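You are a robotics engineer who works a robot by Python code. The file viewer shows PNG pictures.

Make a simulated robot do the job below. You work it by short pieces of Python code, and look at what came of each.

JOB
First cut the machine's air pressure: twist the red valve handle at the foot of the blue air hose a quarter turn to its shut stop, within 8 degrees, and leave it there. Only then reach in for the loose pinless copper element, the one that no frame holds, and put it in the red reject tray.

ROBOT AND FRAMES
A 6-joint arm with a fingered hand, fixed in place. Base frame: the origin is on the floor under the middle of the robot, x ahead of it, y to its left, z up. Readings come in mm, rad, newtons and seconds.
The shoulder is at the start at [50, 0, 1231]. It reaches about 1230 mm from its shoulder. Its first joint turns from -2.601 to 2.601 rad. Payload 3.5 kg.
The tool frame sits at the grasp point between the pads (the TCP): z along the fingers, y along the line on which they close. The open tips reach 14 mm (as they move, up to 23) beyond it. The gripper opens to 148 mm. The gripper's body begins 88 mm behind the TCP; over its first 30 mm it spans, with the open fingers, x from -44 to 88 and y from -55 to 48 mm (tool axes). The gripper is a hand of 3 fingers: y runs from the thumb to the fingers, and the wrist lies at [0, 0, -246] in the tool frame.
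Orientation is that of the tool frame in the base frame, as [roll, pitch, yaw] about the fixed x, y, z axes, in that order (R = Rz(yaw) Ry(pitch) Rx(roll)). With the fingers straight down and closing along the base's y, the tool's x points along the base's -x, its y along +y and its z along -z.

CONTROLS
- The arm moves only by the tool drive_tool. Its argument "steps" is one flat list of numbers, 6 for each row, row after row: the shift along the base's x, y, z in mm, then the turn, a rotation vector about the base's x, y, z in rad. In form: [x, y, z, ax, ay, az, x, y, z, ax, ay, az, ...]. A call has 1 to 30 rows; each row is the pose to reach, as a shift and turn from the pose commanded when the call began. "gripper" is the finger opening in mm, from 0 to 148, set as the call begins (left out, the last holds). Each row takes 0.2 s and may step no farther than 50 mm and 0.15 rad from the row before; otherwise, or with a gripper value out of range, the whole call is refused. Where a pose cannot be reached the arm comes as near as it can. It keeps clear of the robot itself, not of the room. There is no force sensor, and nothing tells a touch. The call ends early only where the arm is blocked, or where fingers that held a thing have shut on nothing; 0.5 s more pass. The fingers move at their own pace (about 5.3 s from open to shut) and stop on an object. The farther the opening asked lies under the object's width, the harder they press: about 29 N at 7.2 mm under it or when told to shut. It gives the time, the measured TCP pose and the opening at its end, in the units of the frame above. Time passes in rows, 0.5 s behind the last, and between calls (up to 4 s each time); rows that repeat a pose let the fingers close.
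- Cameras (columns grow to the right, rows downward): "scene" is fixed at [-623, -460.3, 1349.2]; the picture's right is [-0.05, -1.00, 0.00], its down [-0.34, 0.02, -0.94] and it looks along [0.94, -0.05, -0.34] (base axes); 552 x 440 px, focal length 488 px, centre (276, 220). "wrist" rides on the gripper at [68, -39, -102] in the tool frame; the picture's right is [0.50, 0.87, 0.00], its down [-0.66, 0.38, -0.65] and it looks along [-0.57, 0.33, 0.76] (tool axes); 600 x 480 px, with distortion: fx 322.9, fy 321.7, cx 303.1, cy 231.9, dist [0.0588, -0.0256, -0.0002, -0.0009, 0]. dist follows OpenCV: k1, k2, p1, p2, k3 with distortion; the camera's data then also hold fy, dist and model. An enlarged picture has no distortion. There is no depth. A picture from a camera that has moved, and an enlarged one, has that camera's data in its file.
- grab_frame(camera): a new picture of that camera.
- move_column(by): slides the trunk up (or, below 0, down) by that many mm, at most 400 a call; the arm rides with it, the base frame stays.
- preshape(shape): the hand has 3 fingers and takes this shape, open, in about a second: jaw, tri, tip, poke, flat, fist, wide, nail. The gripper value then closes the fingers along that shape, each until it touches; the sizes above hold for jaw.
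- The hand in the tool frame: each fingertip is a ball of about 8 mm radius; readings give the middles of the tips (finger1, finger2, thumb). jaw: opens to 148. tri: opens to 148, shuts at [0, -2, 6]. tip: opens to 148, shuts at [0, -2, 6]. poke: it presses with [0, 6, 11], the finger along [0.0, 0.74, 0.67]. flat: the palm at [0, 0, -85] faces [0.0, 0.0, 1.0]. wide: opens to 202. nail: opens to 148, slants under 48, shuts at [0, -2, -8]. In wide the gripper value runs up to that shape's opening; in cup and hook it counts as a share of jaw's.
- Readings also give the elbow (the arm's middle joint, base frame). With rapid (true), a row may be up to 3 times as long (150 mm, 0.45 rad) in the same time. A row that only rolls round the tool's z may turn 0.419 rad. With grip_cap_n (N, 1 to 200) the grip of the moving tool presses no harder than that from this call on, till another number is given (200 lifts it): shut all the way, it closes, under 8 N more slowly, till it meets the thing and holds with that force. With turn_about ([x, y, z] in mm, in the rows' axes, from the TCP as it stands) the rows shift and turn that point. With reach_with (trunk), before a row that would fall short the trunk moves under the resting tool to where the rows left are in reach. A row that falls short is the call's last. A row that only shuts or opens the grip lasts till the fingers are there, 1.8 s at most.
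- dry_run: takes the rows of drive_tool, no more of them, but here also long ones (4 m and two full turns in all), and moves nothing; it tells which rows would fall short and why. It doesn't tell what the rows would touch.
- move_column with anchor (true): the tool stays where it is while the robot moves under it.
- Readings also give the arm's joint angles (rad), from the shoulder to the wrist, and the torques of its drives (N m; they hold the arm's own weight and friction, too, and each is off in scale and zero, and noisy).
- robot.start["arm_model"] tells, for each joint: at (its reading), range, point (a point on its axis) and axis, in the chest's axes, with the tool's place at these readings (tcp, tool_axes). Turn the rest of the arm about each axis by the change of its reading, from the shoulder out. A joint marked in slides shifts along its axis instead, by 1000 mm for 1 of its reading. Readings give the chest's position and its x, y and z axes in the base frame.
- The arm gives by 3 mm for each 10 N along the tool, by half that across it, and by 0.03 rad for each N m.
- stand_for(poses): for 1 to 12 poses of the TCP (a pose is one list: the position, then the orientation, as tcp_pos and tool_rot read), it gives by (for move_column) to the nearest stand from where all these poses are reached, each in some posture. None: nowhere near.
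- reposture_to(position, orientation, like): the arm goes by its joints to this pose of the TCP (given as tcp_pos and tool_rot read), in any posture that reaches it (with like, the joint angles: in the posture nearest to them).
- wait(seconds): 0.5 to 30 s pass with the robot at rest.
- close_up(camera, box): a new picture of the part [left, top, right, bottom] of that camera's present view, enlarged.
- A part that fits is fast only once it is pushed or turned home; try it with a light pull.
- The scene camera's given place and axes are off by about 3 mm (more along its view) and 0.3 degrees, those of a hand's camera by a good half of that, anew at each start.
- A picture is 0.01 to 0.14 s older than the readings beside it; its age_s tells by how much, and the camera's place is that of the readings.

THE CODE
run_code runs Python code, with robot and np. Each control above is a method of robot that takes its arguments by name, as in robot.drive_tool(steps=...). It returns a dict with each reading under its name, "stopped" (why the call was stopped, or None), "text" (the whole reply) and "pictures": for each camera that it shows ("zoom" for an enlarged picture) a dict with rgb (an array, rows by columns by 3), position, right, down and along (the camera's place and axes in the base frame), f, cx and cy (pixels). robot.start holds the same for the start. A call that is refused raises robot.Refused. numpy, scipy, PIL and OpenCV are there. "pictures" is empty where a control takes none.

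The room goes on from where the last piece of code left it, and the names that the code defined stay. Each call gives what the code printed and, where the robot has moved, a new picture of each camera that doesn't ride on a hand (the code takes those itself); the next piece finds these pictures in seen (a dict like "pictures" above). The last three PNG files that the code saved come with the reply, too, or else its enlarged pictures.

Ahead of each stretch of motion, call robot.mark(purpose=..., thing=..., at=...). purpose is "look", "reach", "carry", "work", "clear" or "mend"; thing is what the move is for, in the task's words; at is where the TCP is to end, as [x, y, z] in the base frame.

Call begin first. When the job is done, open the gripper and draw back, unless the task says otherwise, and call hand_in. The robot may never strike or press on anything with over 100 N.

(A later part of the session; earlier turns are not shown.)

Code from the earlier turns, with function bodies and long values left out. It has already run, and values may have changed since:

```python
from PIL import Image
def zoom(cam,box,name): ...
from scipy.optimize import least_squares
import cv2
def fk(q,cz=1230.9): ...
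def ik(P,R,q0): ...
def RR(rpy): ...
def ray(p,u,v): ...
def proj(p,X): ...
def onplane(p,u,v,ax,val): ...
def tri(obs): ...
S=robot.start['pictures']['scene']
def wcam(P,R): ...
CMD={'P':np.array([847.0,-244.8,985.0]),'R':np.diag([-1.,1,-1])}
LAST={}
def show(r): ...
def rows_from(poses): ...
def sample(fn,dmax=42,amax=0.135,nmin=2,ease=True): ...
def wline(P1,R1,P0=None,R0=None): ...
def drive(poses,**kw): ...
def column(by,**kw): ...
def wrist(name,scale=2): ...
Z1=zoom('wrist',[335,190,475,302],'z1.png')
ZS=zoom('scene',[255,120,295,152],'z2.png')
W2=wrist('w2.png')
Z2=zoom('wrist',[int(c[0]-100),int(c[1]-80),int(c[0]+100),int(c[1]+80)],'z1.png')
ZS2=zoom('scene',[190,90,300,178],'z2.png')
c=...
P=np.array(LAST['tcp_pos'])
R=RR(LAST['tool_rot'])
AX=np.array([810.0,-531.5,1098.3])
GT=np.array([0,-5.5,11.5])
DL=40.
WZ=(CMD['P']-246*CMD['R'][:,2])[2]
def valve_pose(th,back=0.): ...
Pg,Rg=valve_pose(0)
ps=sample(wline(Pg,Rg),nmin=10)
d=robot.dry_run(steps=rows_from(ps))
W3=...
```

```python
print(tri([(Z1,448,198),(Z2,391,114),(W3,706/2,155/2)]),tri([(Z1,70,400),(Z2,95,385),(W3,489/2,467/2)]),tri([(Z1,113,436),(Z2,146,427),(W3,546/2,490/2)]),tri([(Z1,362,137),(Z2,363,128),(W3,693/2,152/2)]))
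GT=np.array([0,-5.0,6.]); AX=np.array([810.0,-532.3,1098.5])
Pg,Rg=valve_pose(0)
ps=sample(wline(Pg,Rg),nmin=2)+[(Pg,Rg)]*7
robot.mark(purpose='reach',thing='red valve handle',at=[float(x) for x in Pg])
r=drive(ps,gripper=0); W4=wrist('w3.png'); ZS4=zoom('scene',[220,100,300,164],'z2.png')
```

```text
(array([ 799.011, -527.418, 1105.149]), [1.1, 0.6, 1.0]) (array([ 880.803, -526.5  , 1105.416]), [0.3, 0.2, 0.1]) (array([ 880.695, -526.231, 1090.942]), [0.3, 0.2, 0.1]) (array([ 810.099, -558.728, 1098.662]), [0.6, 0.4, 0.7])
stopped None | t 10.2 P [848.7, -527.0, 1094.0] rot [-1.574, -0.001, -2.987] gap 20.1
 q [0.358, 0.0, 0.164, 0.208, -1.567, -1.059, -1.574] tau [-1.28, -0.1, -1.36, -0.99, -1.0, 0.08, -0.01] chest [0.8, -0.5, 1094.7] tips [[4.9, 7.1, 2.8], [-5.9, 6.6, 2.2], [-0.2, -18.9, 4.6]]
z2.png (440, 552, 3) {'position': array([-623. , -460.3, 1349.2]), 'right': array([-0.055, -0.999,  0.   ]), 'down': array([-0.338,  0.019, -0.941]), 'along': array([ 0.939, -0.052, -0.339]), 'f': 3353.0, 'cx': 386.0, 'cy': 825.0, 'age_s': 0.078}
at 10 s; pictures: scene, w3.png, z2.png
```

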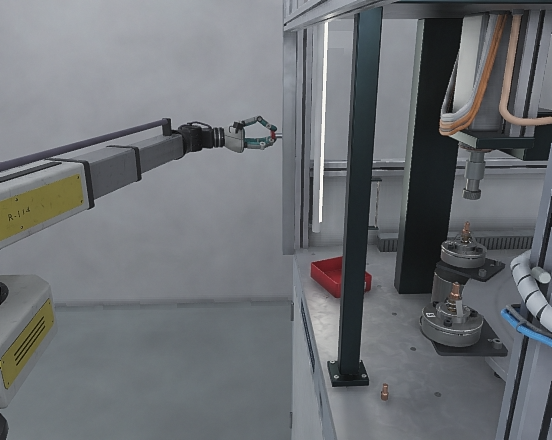

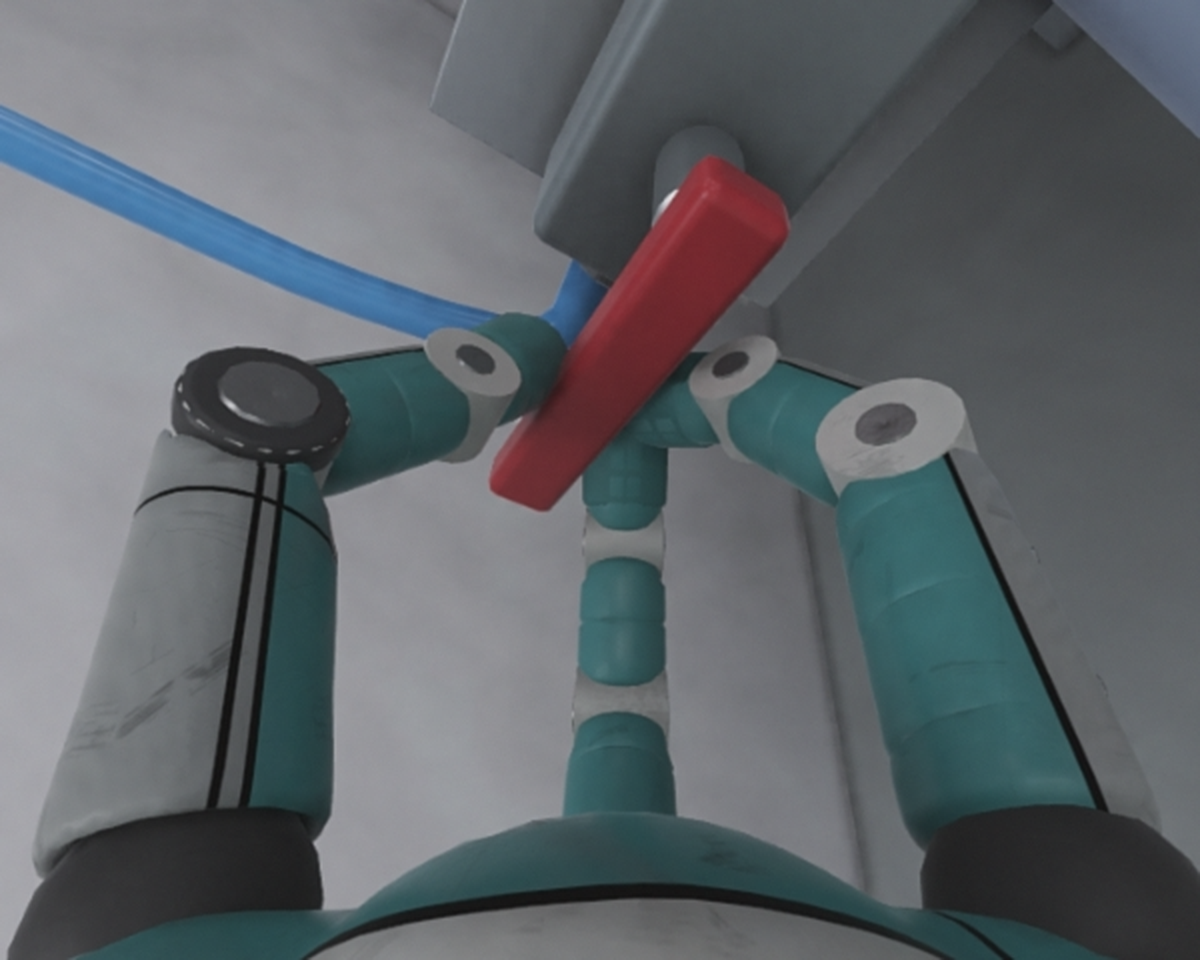

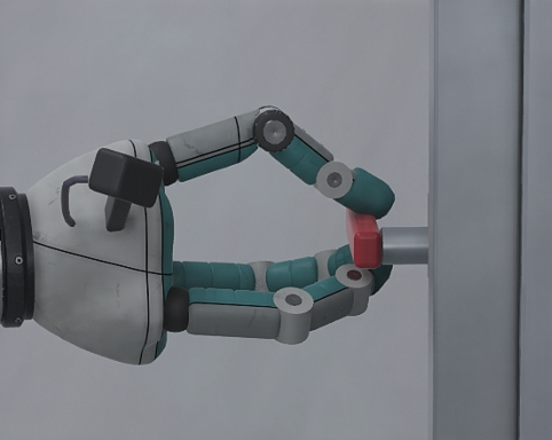

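```python
def lever_overlay(p,th,name,scale=2):
    im=cv2.resize(p['rgb'],None,fx=scale,fy=scale,interpolation=cv2.INTER_CUBIC).copy()
    for t,col in th:
        t=np.radians(t);e=np.array([np.cos(t),0,np.sin(t)]);n=np.array([-np.sin(t),0,np.cos(t)]);c=np.array([810,-526.3,1098.3])
        pts=[proj(p,c+a*e+b*n)*scale for a,b in((-11,7.5),(71,7.5),(71,-7.5),(-11,-7.5))]
        cv2.polylines(im,[np.array(pts).round().astype(np.int32)],True,col,1)
    Image.fromarray(im).save(name)
robot.mark(purpose='work',thing='red valve handle',at=[float(x) for x in valve_pose(np.pi/2)[0]])
ps=[valve_pose(np.radians(a)) for a in (2,5,8)]
r=drive(ps); W5=wrist('w3.png'); lever_overlay(W5,[(0,(255,255,0)),(8,(0,255,0))],'w3.png'); ZS5=zoom('scene',[220,100,300,164],'z2.png')
print(ps[-1][0])
```

```text
stopped None | t 11.3 P [851.2, -526.7, 1095.7] rot [-1.569, 0.135, -2.981] gap 19.2
 q [0.358, 0.0, 0.164, 0.208, -1.576, -1.054, -1.431] tau [-0.71, -0.1, 0.85, 0.71, -3.4, 0.47, 0.05] chest [0.8, -1.1, 1097.1] tips [[7.2, 8.0, 3.0], [-4.6, 9.5, 2.4], [0.0, -17.5, 3.9]]
z2.png (440, 552, 3) {'position': array([-623. , -460.3, 1349.2]), 'right': array([-0.055, -0.999,  0.   ]), 'down': array([-0.338,  0.019, -0.941]), 'along': array([ 0.939, -0.052, -0.339]), 'f': 3353.0, 'cx': 386.0, 'cy': 825.0, 'age_s': 0.04}
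[ 849.332 -526.329 1099.039]
at 11 s; pictures: scene, w3.png, z2.png
```

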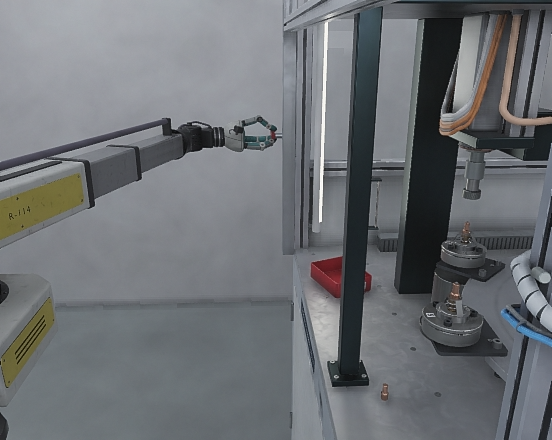

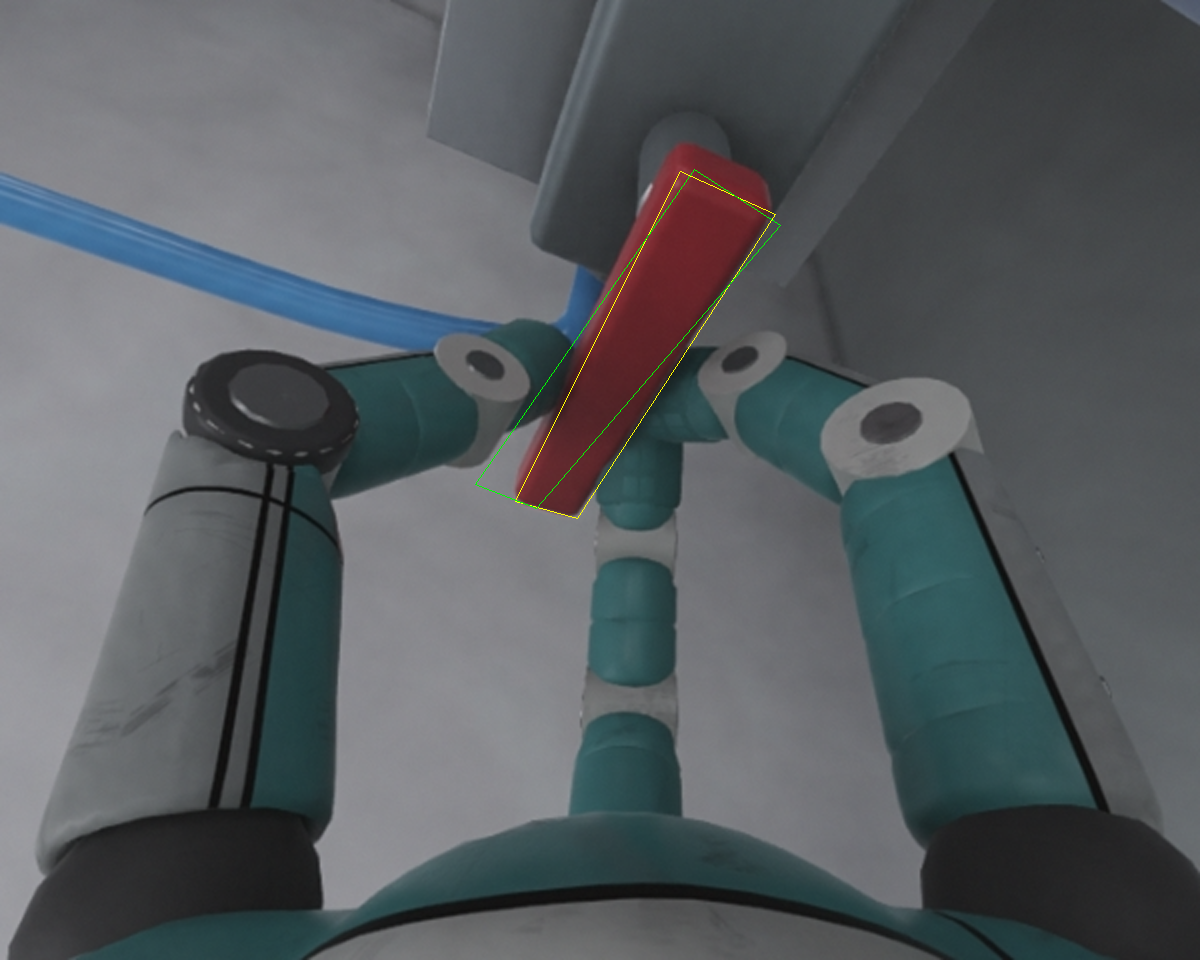

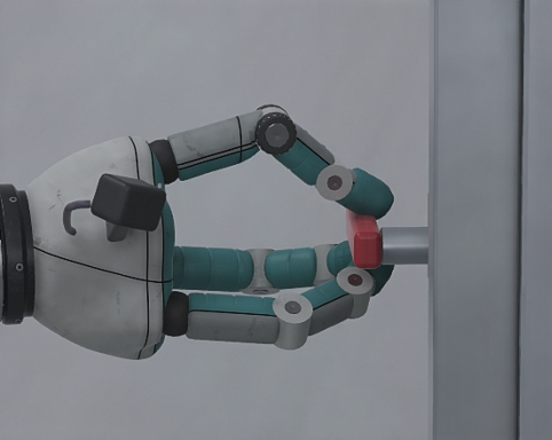

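```python
def valve_pose2(th,roll,back=0.,dl=None):
    dl=DL if dl is None else dl
    e=np.array([np.cos(th),0,np.sin(th)]); e2=np.array([np.cos(roll),0,np.sin(roll)])
    G=AX+dl*e; g=GT+np.array([0,0,246.]); L=np.linalg.norm(g)
    W=np.array([AX[0],0,WZ]); W[1]=G[1]+np.sqrt(L*L-(G[0]-W[0])**2-(G[2]-W[2])**2)
    def frame(a,x):
        a=a/np.linalg.norm(a); x=x-a*(a@x); x/=np.linalg.norm(x); return np.array([x,np.cross(a,x),a]).T
    R=frame(G-W,-e2)@frame(g,np.array([1.,0,0])).T
    return W+246*R[:,2]+np.array([0,back,0]),R
robot.mark(purpose='work',thing='red valve handle',at=[float(x) for x in valve_pose(-np.pi/2)[0]])
ps=[valve_pose2(np.radians(a),np.radians(b)) for a,b in ((4,5),(-2,0),(-8,-5),(-12,-8))]
r=drive(ps); W5=wrist('w3.png'); lever_overlay(W5,[(0,(255,255,0)),(-12,(0,255,0))],'w3.png'); ZS5=zoom('scene',[220,100,300,164],'z2.png')
print(ps[-1][0]); print(r['text'])
```

```text
stopped None | t 12.7 P [846.8, -526.6, 1087.9] rot [-1.605, -0.138, -2.982] gap 19.6
 q [0.358, 0.0, 0.164, 0.208, -1.531, -1.059, -1.728] tau [-2.3, -0.11, -0.94, -0.61, 0.28, 0.41, -0.06] chest [-1.1, 0.3, 1097.2] tips [[5.3, 4.6, 2.5], [-6.2, 4.5, 3.0], [-0.1, -21.0, 4.2]]
z2.png (440, 552, 3) {'position': array([-623. , -460.3, 1349.2]), 'right': array([-0.055, -0.999,  0.   ]), 'down': array([-0.338,  0.019, -0.941]), 'along': array([ 0.939, -0.052, -0.339]), 'f': 3353.0, 'cx': 386.0, 'cy': 825.0, 'age_s': 0.051}
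[ 847.5   -526.271 1085.492]
clock: 12.7
tcp_pos: [846.8, -526.6, 1087.9]
tool_rot: [-1.605, -0.138, -2.982]
finger_gap: 19.6
shape: jaw
fingertips: [[5.3, 4.6, 2.5], [-6.2, 4.5, 3.0], [-0.1, -21.0, 4.2]]
joint angles: [0.358, 0.0, 0.164, 0.208, -1.531, -1.059, -1.728]
joint torques: [-2.3, -0.11, -0.94, -0.61, 0.28, 0.41, -0.06]
elbow: [716.5, -248.3, 1100.3]
joints allow a turn about the tool's z of: [4.712, -1.222]
trunk travel left (down, up): [-611.0, 359.0]
chest position: [-1.1, 0.3, 1097.2]
chest axes: [[1.0, -0.0003, 0.0004], [0.0003, 1.0, 0.0001], [-0.0004, -0.0001, 1.0]]
at 13 s; pictures: scene, w3.png, z2.png
```

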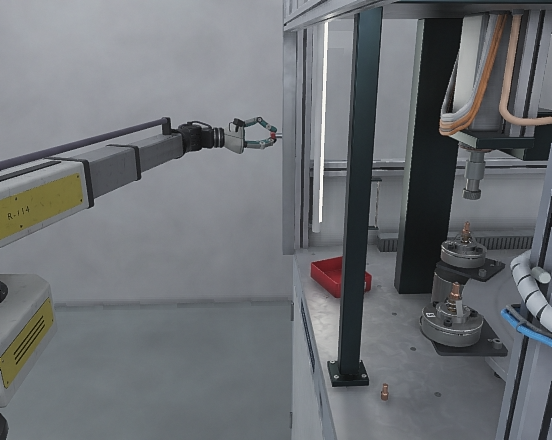

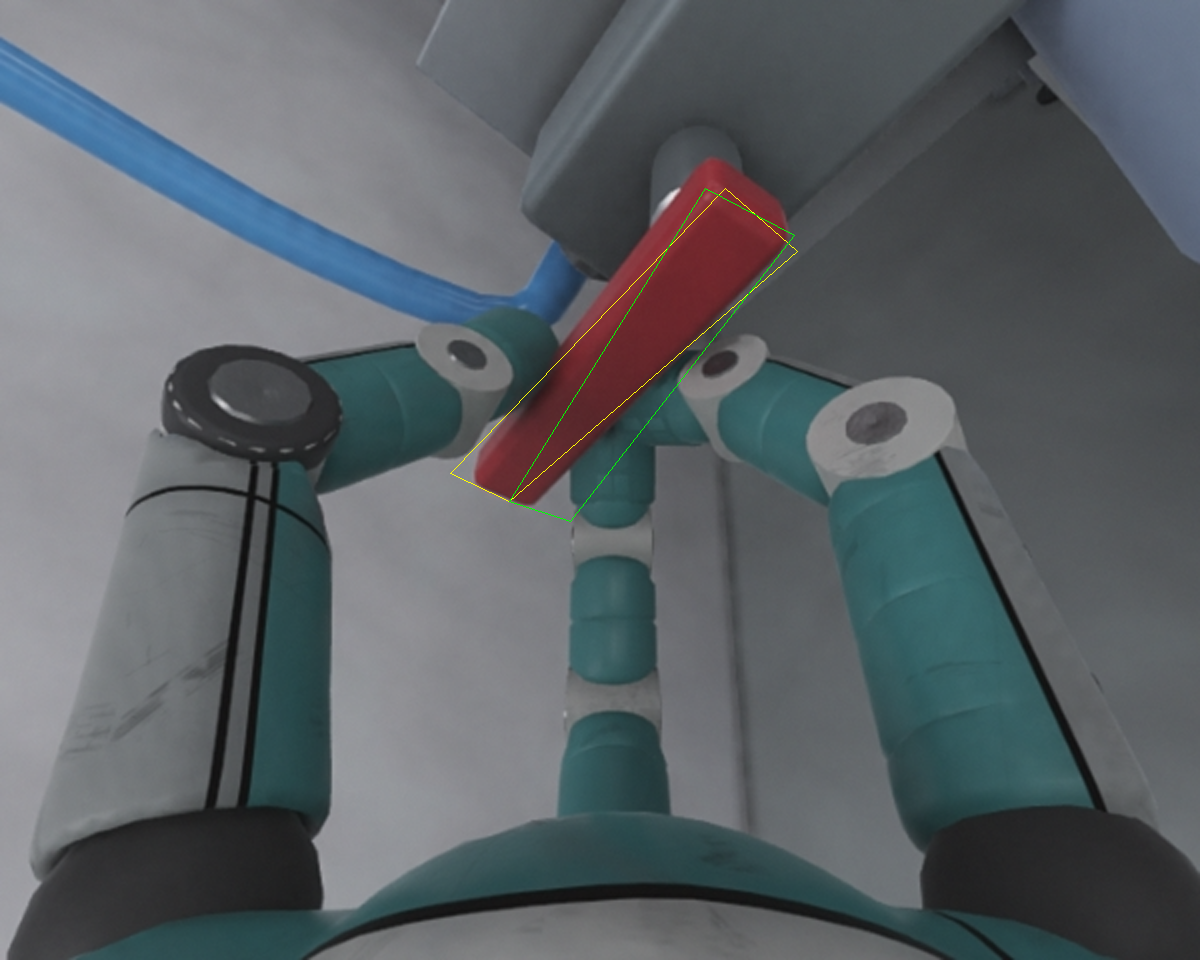

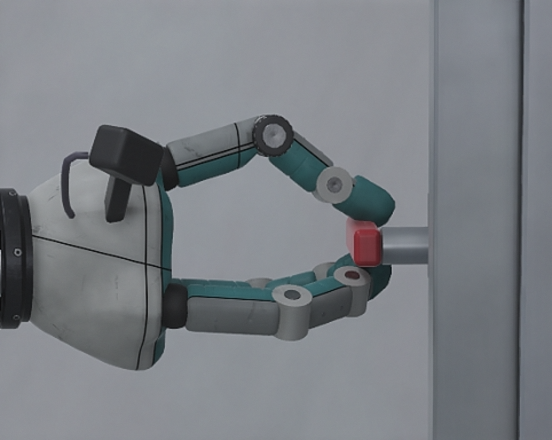

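```python
fn=lambda s: valve_pose2(np.radians(-12-86*s),np.radians(-8-64*s))
ps=sample(fn,amax=0.1); print(len(ps), ik(*ps[-1],np.array([0,0,0,0,-1.4,-1.2,-2.8])))
d=robot.dry_run(steps=rows_from(ps)); print(d['text'])
if 'short' not in d['text']:
    r=drive(ps); W6=wrist('w3.png'); lever_overlay(W6,[(-82,(255,255,0)),(-90,(0,255,0))],'w3.png'); ZS6=zoom('scene',[220,105,300,169],'z2.png')
    print(ps[-1][0])
```

```text
14 (array([ 0.357,  0.   ,  0.186,  0.186, -1.409, -1.26 , -2.877]), array([ 810.  , -283.06, 1096.  ]))
every row is in reach
fingertips at the last pose, as now bent (base frame): [[793.0, -529.0, 1061.0], [798.0, -527.0, 1050.0], [819.0, -532.0, 1064.0]]
stopped None | t 15.8 P [806.0, -526.7, 1058.5] rot [-2.04, -1.232, -2.719] gap 20.6
 q [0.356, 0.0, 0.166, 0.206, -1.412, -1.241, -2.885] tau [3.13, -0.1, -12.57, -9.18, -1.4, -4.02, 0.29] chest [1.5, -0.3, 1095.9] tips [[7.5, 1.3, 2.8], [-4.7, 3.1, 1.6], [0.1, -22.1, 4.6]]
z2.png (440, 552, 3) {'position': array([-623. , -460.3, 1349.2]), 'right': array([-0.055, -0.999,  0.   ]), 'down': array([-0.338,  0.019, -0.941]), 'along': array([ 0.939, -0.052, -0.339]), 'f': 3353.0, 'cx': 386.0, 'cy': 790.6, 'age_s': 0.071}
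[ 799.937 -525.943 1058.283]
at 16 s; pictures: scene, w3.png, z2.png
```

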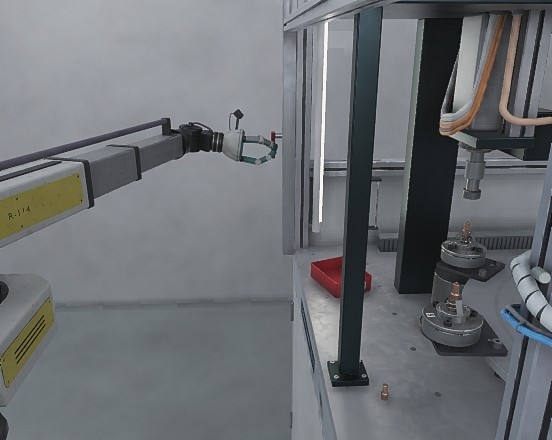

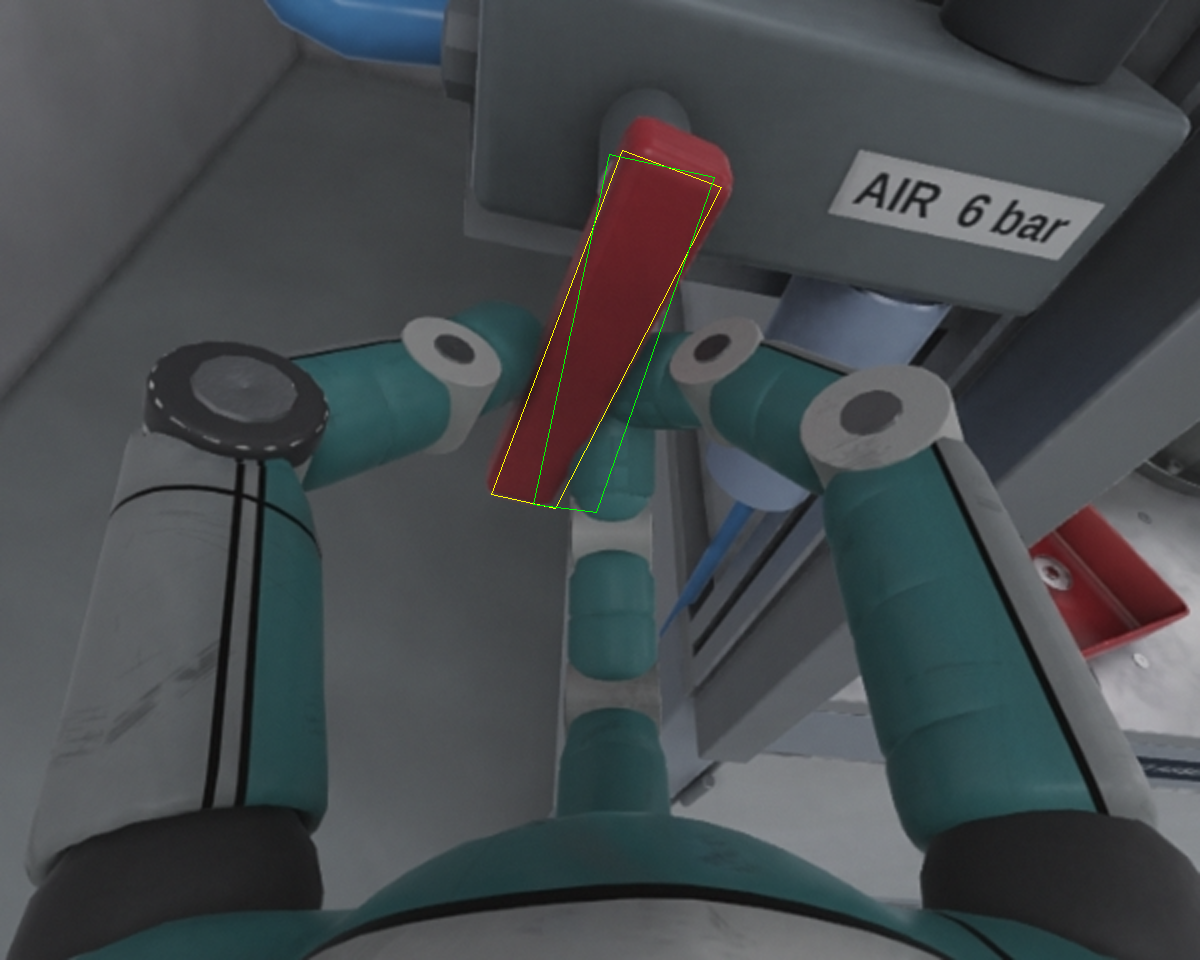

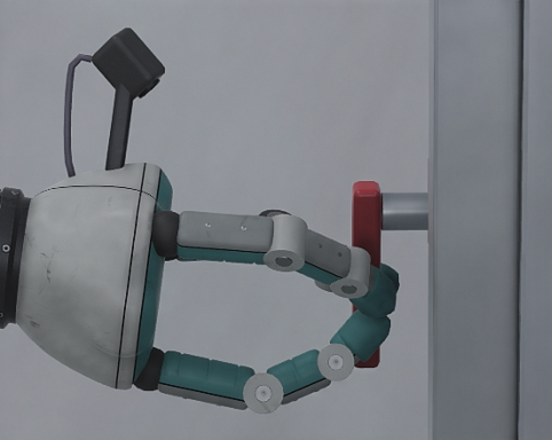

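```python
def ang(p,a,b,y,s=2):
    A=onplane(p,a[0]/s,a[1]/s,1,y);B=onplane(p,b[0]/s,b[1]/s,1,y);d=B-A
    return A,B,np.degrees(np.arctan2(d[2],d[0]))
print('label top',ang(W6,(1103,205),(861,150),-558.5))
print('label bot',ang(W6,(1059,260),(829,213),-558.5))
print('body bot',ang(W6,(1025,314),(480,207),-560))
print('lever right',ang(W6,(729,195),(552,503),-527.5))
print('lever left',ang(W6,(620,145),(487,482),-531))
Z6=zoom('wrist',[180,30,480,270],'z1.png')
Z6b=zoom('wrist',[400,230,600,390],'z3.png')
print(LAST['text'])
```

```text
label top (array([ 719.218, -558.5  , 1105.356]), array([ 769.761, -558.5  , 1105.494]), np.float64(0.1563531775376577))
label bot (array([ 718.613, -558.5  , 1093.305]), array([ 769.676, -558.5  , 1093.166]), np.float64(-0.15598862768036767))
body bot (array([ 714.596, -560.   , 1079.172]), array([ 837.518, -560.   , 1078.622]), np.float64(-0.25617159837938897))
lever right (array([ 799.181, -527.5  , 1106.811]), array([ 813.14 , -527.5  , 1027.036]), np.float64(-80.07510591944502))
lever left (array([ 815.851, -531.   , 1108.759]), array([ 828.749, -531.   , 1027.079]), np.float64(-81.02695589329237))
z1.png (479, 600, 3) {'position': array([ 825.5, -436.2, 1148.9]), 'right': array([-0.977, -0.011,  0.212]), 'down': array([-0.146,  0.761, -0.631]), 'along': array([-0.154, -0.648, -0.746]), 'f': 652.0, 'cx': 246.9, 'cy': 401.4, 'age_s': 0.021}
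z3.png (479, 600, 3) {'position': array([ 825.5, -436.2, 1148.9]), 'right': array([-0.977, -0.011,  0.212]), 'down': array([-0.146,  0.761, -0.631]), 'along': array([-0.154, -0.648, -0.746]), 'f': 977.4, 'cx': -281.8, 'cy': 5.6, 'age_s': 0.021}
clock: 15.8
tcp_pos: [806.0, -526.7, 1058.5]
tool_rot: [-2.04, -1.232, -2.719]
finger_gap: 20.6
shape: jaw
fingertips: [[7.5, 1.3, 2.8], [-4.7, 3.1, 1.6], [0.1, -22.1, 4.6]]
joint angles: [0.356, 0.0, 0.166, 0.206, -1.412, -1.241, -2.885]
joint torques: [3.13, -0.1, -12.57, -9.18, -1.4, -4.02, 0.29]
elbow: [716.3, -249.7, 1094.9]
joints allow a turn about the tool's z of: [5.76, 0.0]
trunk travel left (down, up): [-611.0, 359.0]
chest position: [1.5, -0.3, 1095.9]
chest axes: [[1.0, 0.0005, -0.0013], [-0.0005, 1.0, 0.0004], [0.0013, -0.0004, 1.0]]
at 16 s; pictures: z1.png, z3.png
```

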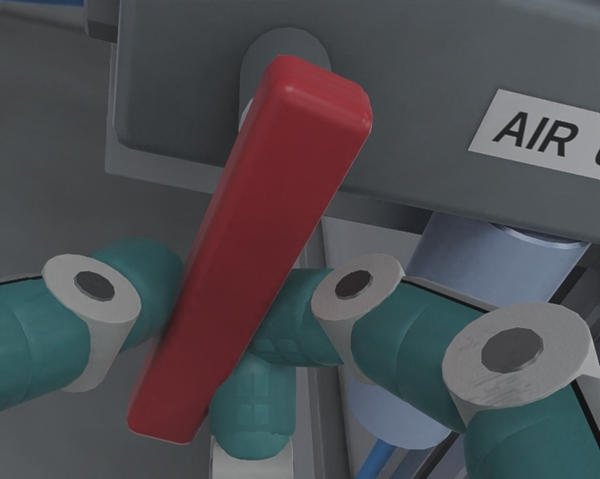

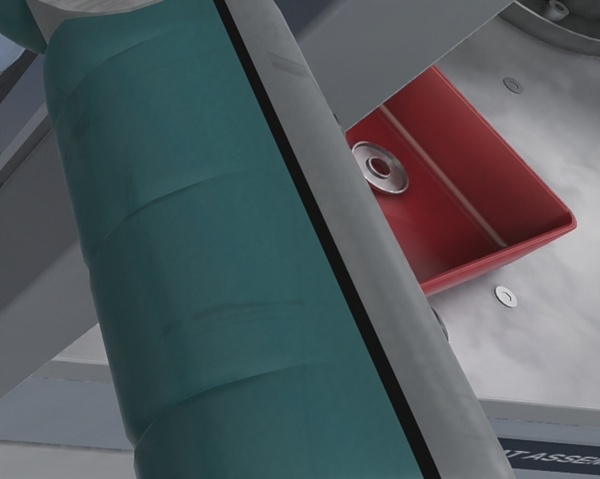

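```python
qc,_=ik(CMD['P'],CMD['R'],np.array(LAST['joint angles']))
def pose_q(Pt,q6,q7,qi):
    f=lambda x: fk([x[0],0,x[1],x[1],x[2],q6,q7],WZ-0.1)[0]-Pt
    x=least_squares(f,[qi[0],qi[2],qi[4]]).x
    return fk([x[0],0,x[1],x[1],x[2],q6,q7],WZ-0.1)
Pt,Rt=pose_q(np.array([788,-526,1054.]),qc[5],-2.87,qc)
fn=wline(Pt,Rt); ps=[fn(s) for s in (0.05,0.2,0.4,0.6,0.8,1.0)]
d=robot.dry_run(steps=rows_from(ps)); print(d['text'])
if 'short' not in d['text']:
    robot.mark(purpose='work',thing='red valve handle',at=[float(x) for x in Pt])
    r=drive(ps,gripper=44); W7=wrist('w3.png'); lever_overlay(W7,[(-82,(255,255,0)),(-90,(0,255,0))],'w3.png'); ZS7=zoom('scene',[220,105,300,169],'z2.png')
```

```text
every row is in reach
fingertips at the last pose, as now bent (base frame): [[784.0, -529.0, 1060.0], [787.0, -526.0, 1048.0], [809.0, -533.0, 1060.0]]
stopped None | t 17.4 P [790.3, -524.5, 1054.9] rot [-2.063, -1.208, -2.716] gap 54.7
 q [0.361, 0.0, 0.161, 0.201, -1.395, -1.253, -2.876] tau [2.48, -0.09, -4.6, -3.33, -0.77, -1.64, 0.11] chest [0.2, -0.8, 1095.6] tips [[25.6, 14.0, 6.9], [-25.2, 14.9, 5.1], [-0.2, -40.9, 5.3]]
z2.png (440, 552, 3) {'position': array([-623. , -460.3, 1349.2]), 'right': array([-0.055, -0.999,  0.   ]), 'down': array([-0.338,  0.019, -0.941]), 'along': array([ 0.939, -0.052, -0.339]), 'f': 3353.0, 'cx': 386.0, 'cy': 790.6, 'age_s': 0.059}
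at 18 s; pictures: scene, w3.png, z2.png
```

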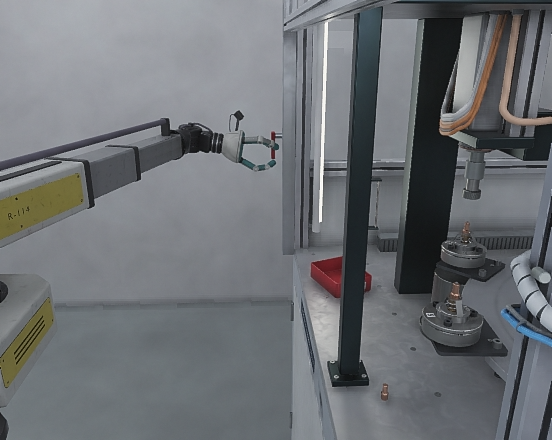

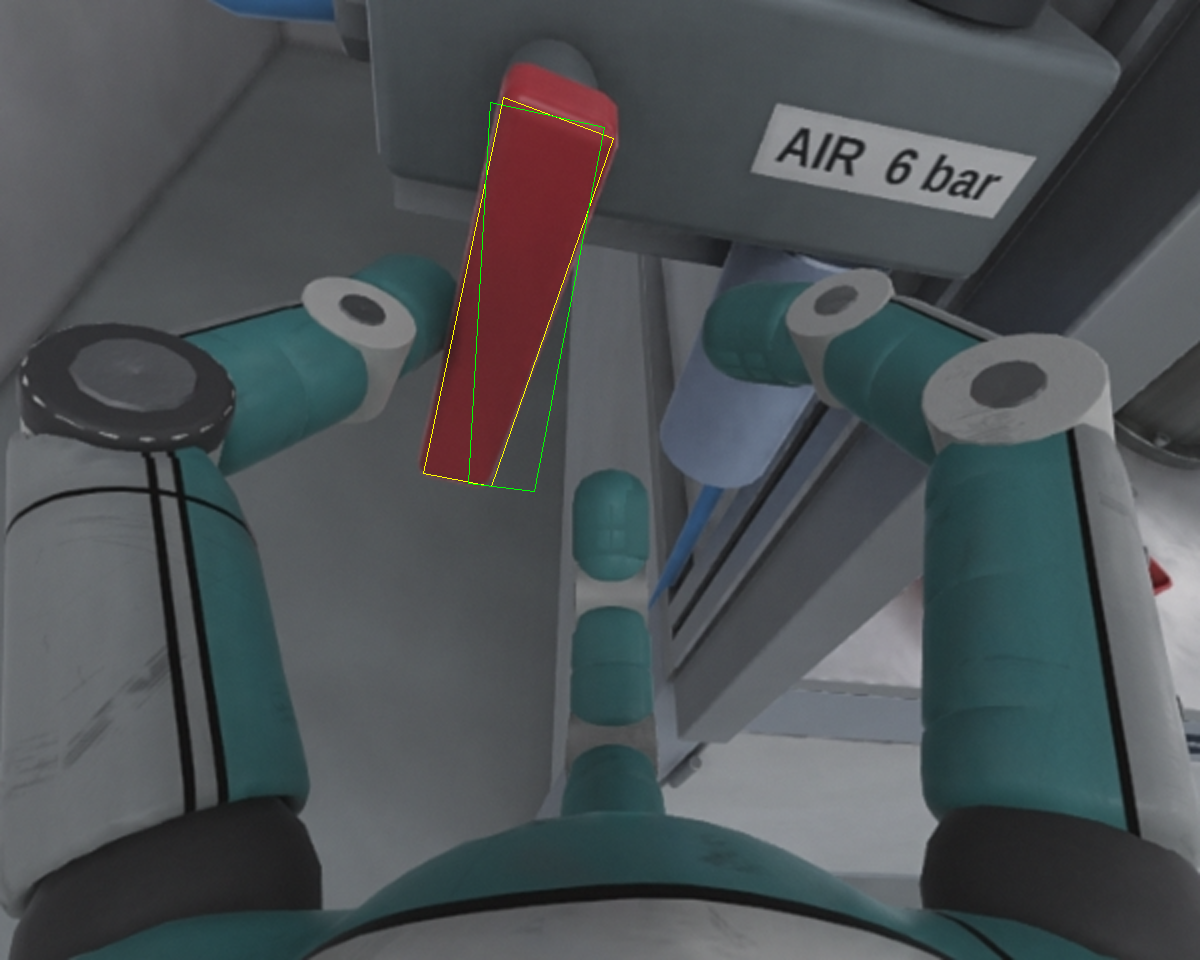

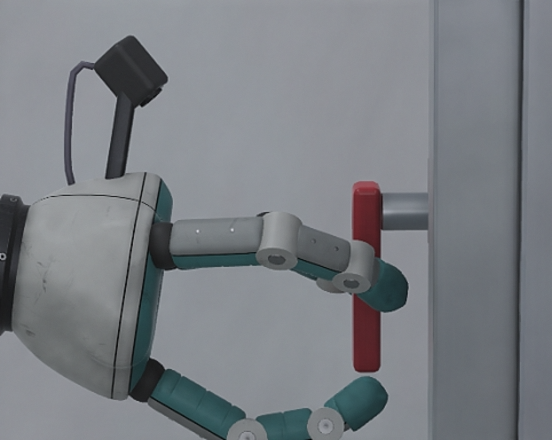

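```python
Pt,Rt=pose_q(np.array([778,-526.5,1033.]),qc[5],-2.87,qc)
fn=wline(Pt,Rt); ps=[fn(s) for s in (0.12,0.35,0.6,0.85,1.0)]
d=robot.dry_run(steps=rows_from(ps)); print(d['text'])
if 'short' not in d['text']:
    robot.mark(purpose='work',thing='red valve handle',at=[float(x) for x in Pt])
    r=drive(ps); W8=wrist('w3.png'); lever_overlay(W8,[(-82,(255,255,0)),(-90,(0,255,0))],'w3.png'); ZS7=zoom('scene',[220,110,300,174],'z2.png')
```

```text
every row is in reach
fingertips at the last pose, as now bent (base frame): [[755.0, -536.0, 1050.0], [773.0, -523.0, 1004.0], [811.0, -537.0, 1044.0]]
stopped None | t 20.2 P [783.8, -525.9, 1035.0] rot [-2.21, -1.137, -2.588] gap 54.4
 q [0.37, 0.0, 0.159, 0.199, -1.304, -1.251, -2.873] tau [2.54, -0.1, -13.26, -9.76, 0.41, -3.97, -0.05] chest [0.3, -0.9, 1095.6] tips [[25.6, 14.0, 6.9], [-25.2, 14.9, 5.1], [-0.2, -40.9, 5.3]]
z2.png (440, 552, 3) {'position': array([-623. , -460.3, 1349.2]), 'right': array([-0.055, -0.999,  0.   ]), 'down': array([-0.338,  0.019, -0.941]), 'along': array([ 0.939, -0.052, -0.339]), 'f': 3353.0, 'cx': 386.0, 'cy': 756.2, 'age_s': 0.091}
at 21 s; pictures: scene, w3.png, z2.png
```

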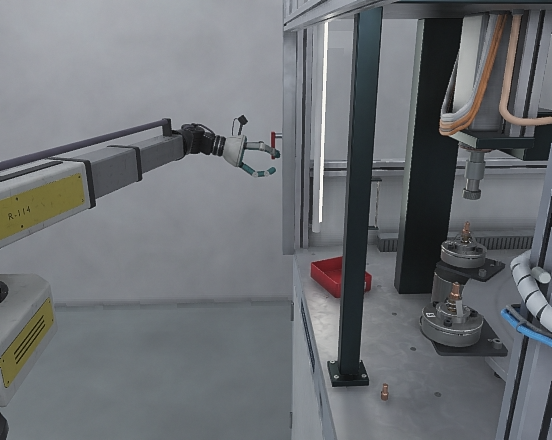

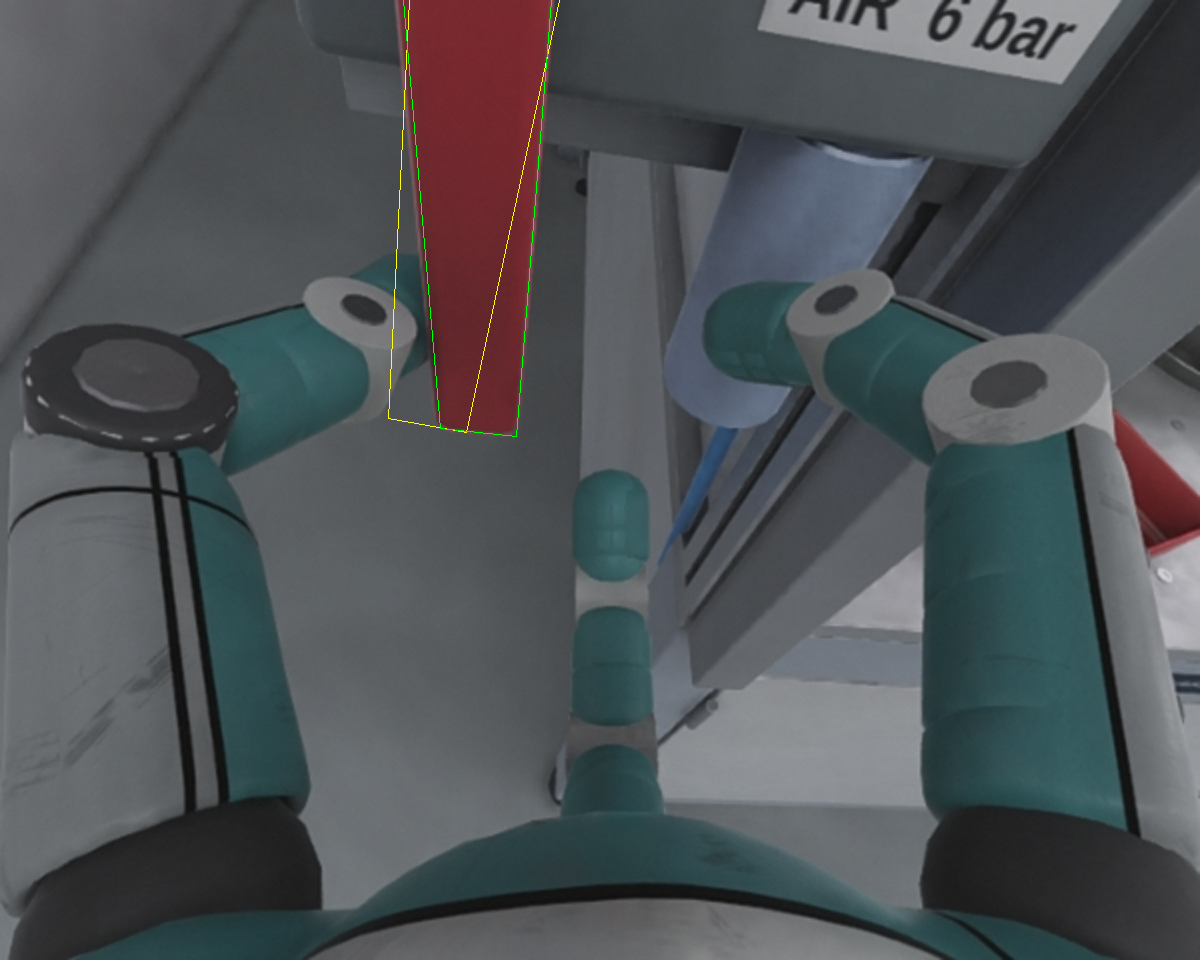

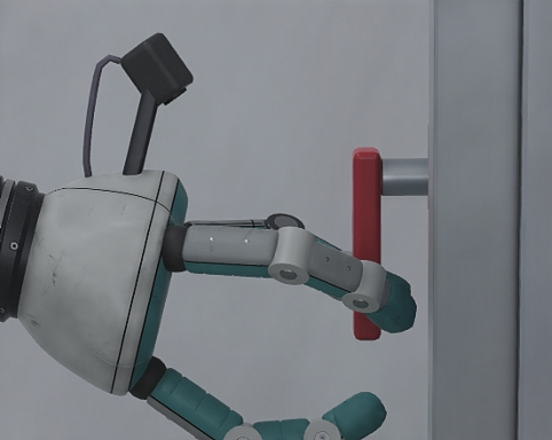

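```python
ZT=zoom('scene',[290,230,390,310],'z1.png')
ZE=zoom('scene',[320,345,420,425],'z2.png')
ZE2=zoom('scene',[365,376,405,408],'z3.png')
print('screw1',tri([(Z6b,506,296),(ZT,202,364)]))
print('screw2',tri([(Z6b,513,86),(ZT,491,309)]))
print('tray corner',tri([(Z6b,577,222),(ZT,258,294)]))
```

```text
z1.png (440, 552, 3) {'position': array([-623. , -460.3, 1349.2]), 'right': array([-0.055, -0.999,  0.   ]), 'down': array([-0.338,  0.019, -0.941]), 'along': array([ 0.939, -0.052, -0.339]), 'f': 2682.4, 'cx': -76.0, 'cy': -55.0, 'age_s': 0.082}
z2.png (440, 552, 3) {'position': array([-623. , -460.3, 1349.2]), 'right': array([-0.055, -0.999,  0.   ]), 'down': array([-0.338,  0.019, -0.941]), 'along': array([ 0.939, -0.052, -0.339]), 'f': 2682.4, 'cx': -241.0, 'cy': -687.5, 'age_s': 0.088}
z3.png (440, 552, 3) {'position': array([-623. , -460.3, 1349.2]), 'right': array([-0.055, -0.999,  0.   ]), 'down': array([-0.338,  0.019, -0.941]), 'along': array([ 0.939, -0.052, -0.339]), 'f': 6705.9, 'cx': -1222.7, 'cy': -2145.0, 'age_s': 0.095}
screw1 (array([ 374.147, -633.055,  799.454]), [0.5, 0.5])
screw2 (array([ 340.441, -740.604,  836.133]), [5.1, 5.1])
tray corner (array([ 361.525, -652.963,  838.323]), [0.5, 0.5])
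at 23 s; pictures: z1.png, z2.png, z3.png
```

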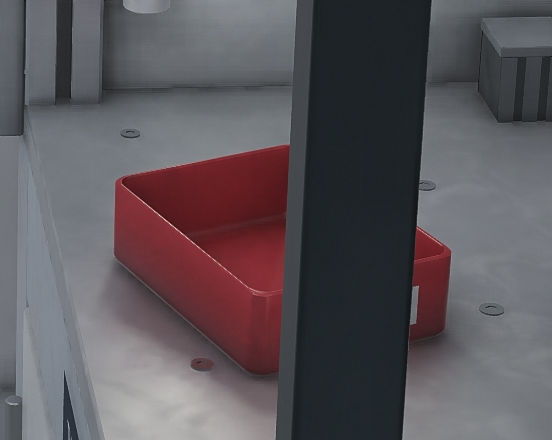

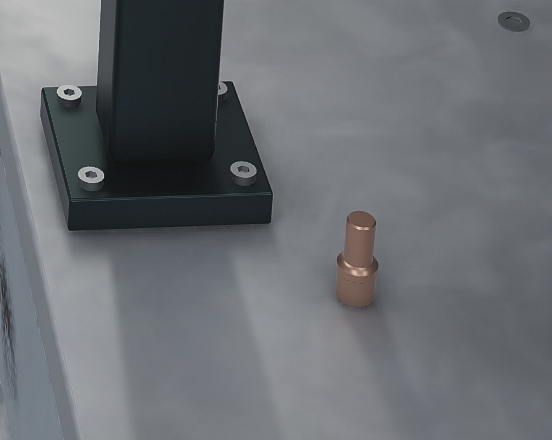

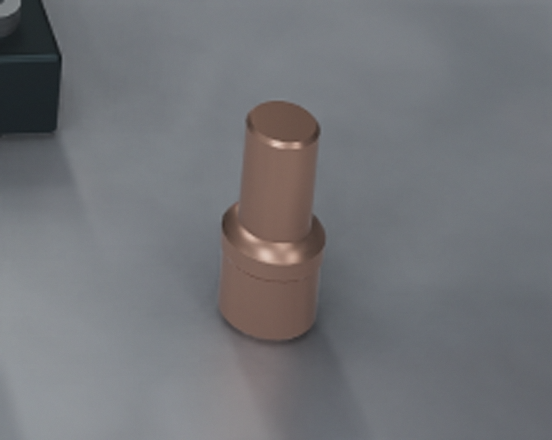

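```python
TZ=799.
print('screw2',tri([(Z6b,513,86),(ZT,427,186)]))
E=onplane(ZE2,268,309,2,TZ); print('elem base',E,'top',onplane(ZE2,283,122,0,E[0]), 'dia',98*np.dot(E-S['position'],S['along'])/6705.9,74*np.dot(E-S['position'],S['along'])/6705.9)
for uv in((68,230),(271,222)): print('plate bottom near',onplane(ZE,*uv,2,TZ))
for uv in((68,200),(272,193),(41,88),(233,81)): print('plate top',onplane(ZE,*uv,2,TZ+12))
for uv in((108,162),(214,158),(97,115)): print('post',onplane(ZE,*uv,2,TZ+12))
for uv in((258,296),(114,179),(452,251),(290,146)): print('tray rim',onplane(ZT,*uv,2,838))
for uv in((577,222),(435,65),(420,288)): print('tray rim w',onplane(Z6b,*uv,2,838))
print('washer',onplane(Z6b,380,167,2,805))
for uv in((399,293),(432,293),(395,283)): print('press col',onplane(S,*uv,2,TZ))
for uv in((295,249),(335,440),(308,249)): print('edge',onplane(S,*uv,2,TZ))
for uv in((284,31),(330,16),(380,0)): print('top beam',[onplane(S,*uv,1,y) for y in(-560,-580)])
print('post top',onplane(S,370,8,0,85))
print('door rail',onplane(S,283,254,0,615),onplane(S,294,254,0,615))
for z in (850,880,900,920): print('nest',z,onplane(S,452,325,2,z),onplane(S,420,322,2,z),onplane(S,440,355,2,z))
Image.fromarray(seen['scene']['rgb']).resize((1656,1320),Image.LANCZOS).save('s0.png')
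ZN=zoom('scene',[410,265,520,365],'z1.png')
ZN2=zoom('scene',[420,205,510,285],'z2.png')
```

```text
screw2 (array([ 384.205, -718.047,  867.73 ]), [10.6, 10.6])
elem base [  24.002 -675.132  799.   ] top [  24.002 -674.861  826.192] dia 11.769269194303345 8.88699918753518
plate bottom near [  57.647 -593.758  799.   ]
plate bottom near [  57.925 -657.57   799.   ]
plate top [  56.709 -593.133  811.   ]
plate top [  56.557 -656.774  811.   ]
plate top [ 113.35  -593.504  811.   ]
plate top [ 113.633 -657.304  811.   ]
post [  74.295 -608.718  811.   ]
post [  74.428 -642.489  811.   ]
post [  98.163 -609.393  811.   ]
tray rim [ 359.88  -652.268  838.   ]
tray rim [ 477.185 -606.874  838.   ]
tray rim [ 396.607 -742.146  838.   ]
tray rim [ 508.998 -693.109  838.   ]
tray rim w [ 360.731 -653.774  838.   ]
tray rim w [ 390.304 -737.916  838.   ]
tray rim w [ 465.619 -610.944  838.   ]
washer [ 416.511 -694.178  805.   ]
press col [ 380.468 -805.111  799.   ]
press col [ 376.215 -882.6    799.   ]
press col [ 431.339 -810.227  799.   ]
edge [ 655.008 -584.867  799.   ]
edge [ -60.67  -578.518  799.   ]
edge [ 652.973 -621.956  799.   ]
top beam [array([ 795.374, -560.   , 1383.267]), array([1079.902, -580.   , 1390.101])]
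top beam [array([   7.617, -560.   , 1381.249]), array([ 134.12 , -580.   , 1387.678])]
top beam [array([-228.328, -560.   , 1380.431]), array([-149.156, -580.   , 1386.696])]
post top [  85.    -626.214 1395.301]
door rail [ 615.    -547.749  801.939] [ 615.    -578.379  801.199]
nest 850 [ 157.692 -836.4    850.   ] [ 171.417 -779.514  850.   ] [  66.092 -778.666  850.   ]
nest 880 [ 110.776 -813.798  880.   ] [ 123.676 -760.33   880.   ] [  24.68  -759.533  880.   ]
nest 900 [  79.498 -798.73   900.   ] [  91.848 -747.541  900.   ] [  -2.928 -746.778  900.   ]
nest 920 [  48.22  -783.661  920.   ] [  60.021 -734.752  920.   ] [ -30.536 -734.023  920.   ]
z1.png (440, 552, 3) {'position': array([-623. , -460.3, 1349.2]), 'right': array([-0.055, -0.999,  0.   ]), 'down': array([-0.338,  0.019, -0.941]), 'along': array([ 0.939, -0.052, -0.339]), 'f': 2145.9, 'cx': -555.6, 'cy': -198.0, 'age_s': 0.086}
z2.png (440, 552, 3) {'position': array([-623. , -460.3, 1349.2]), 'right': array([-0.055, -0.999,  0.   ]), 'down': array([-0.338,  0.019, -0.941]), 'along': array([ 0.939, -0.052, -0.339]), 'f': 2682.4, 'cx': -763.5, 'cy': 82.5, 'age_s': 0.072}
at 25 s; pictures: s0.png, z1.png, z2.png
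```

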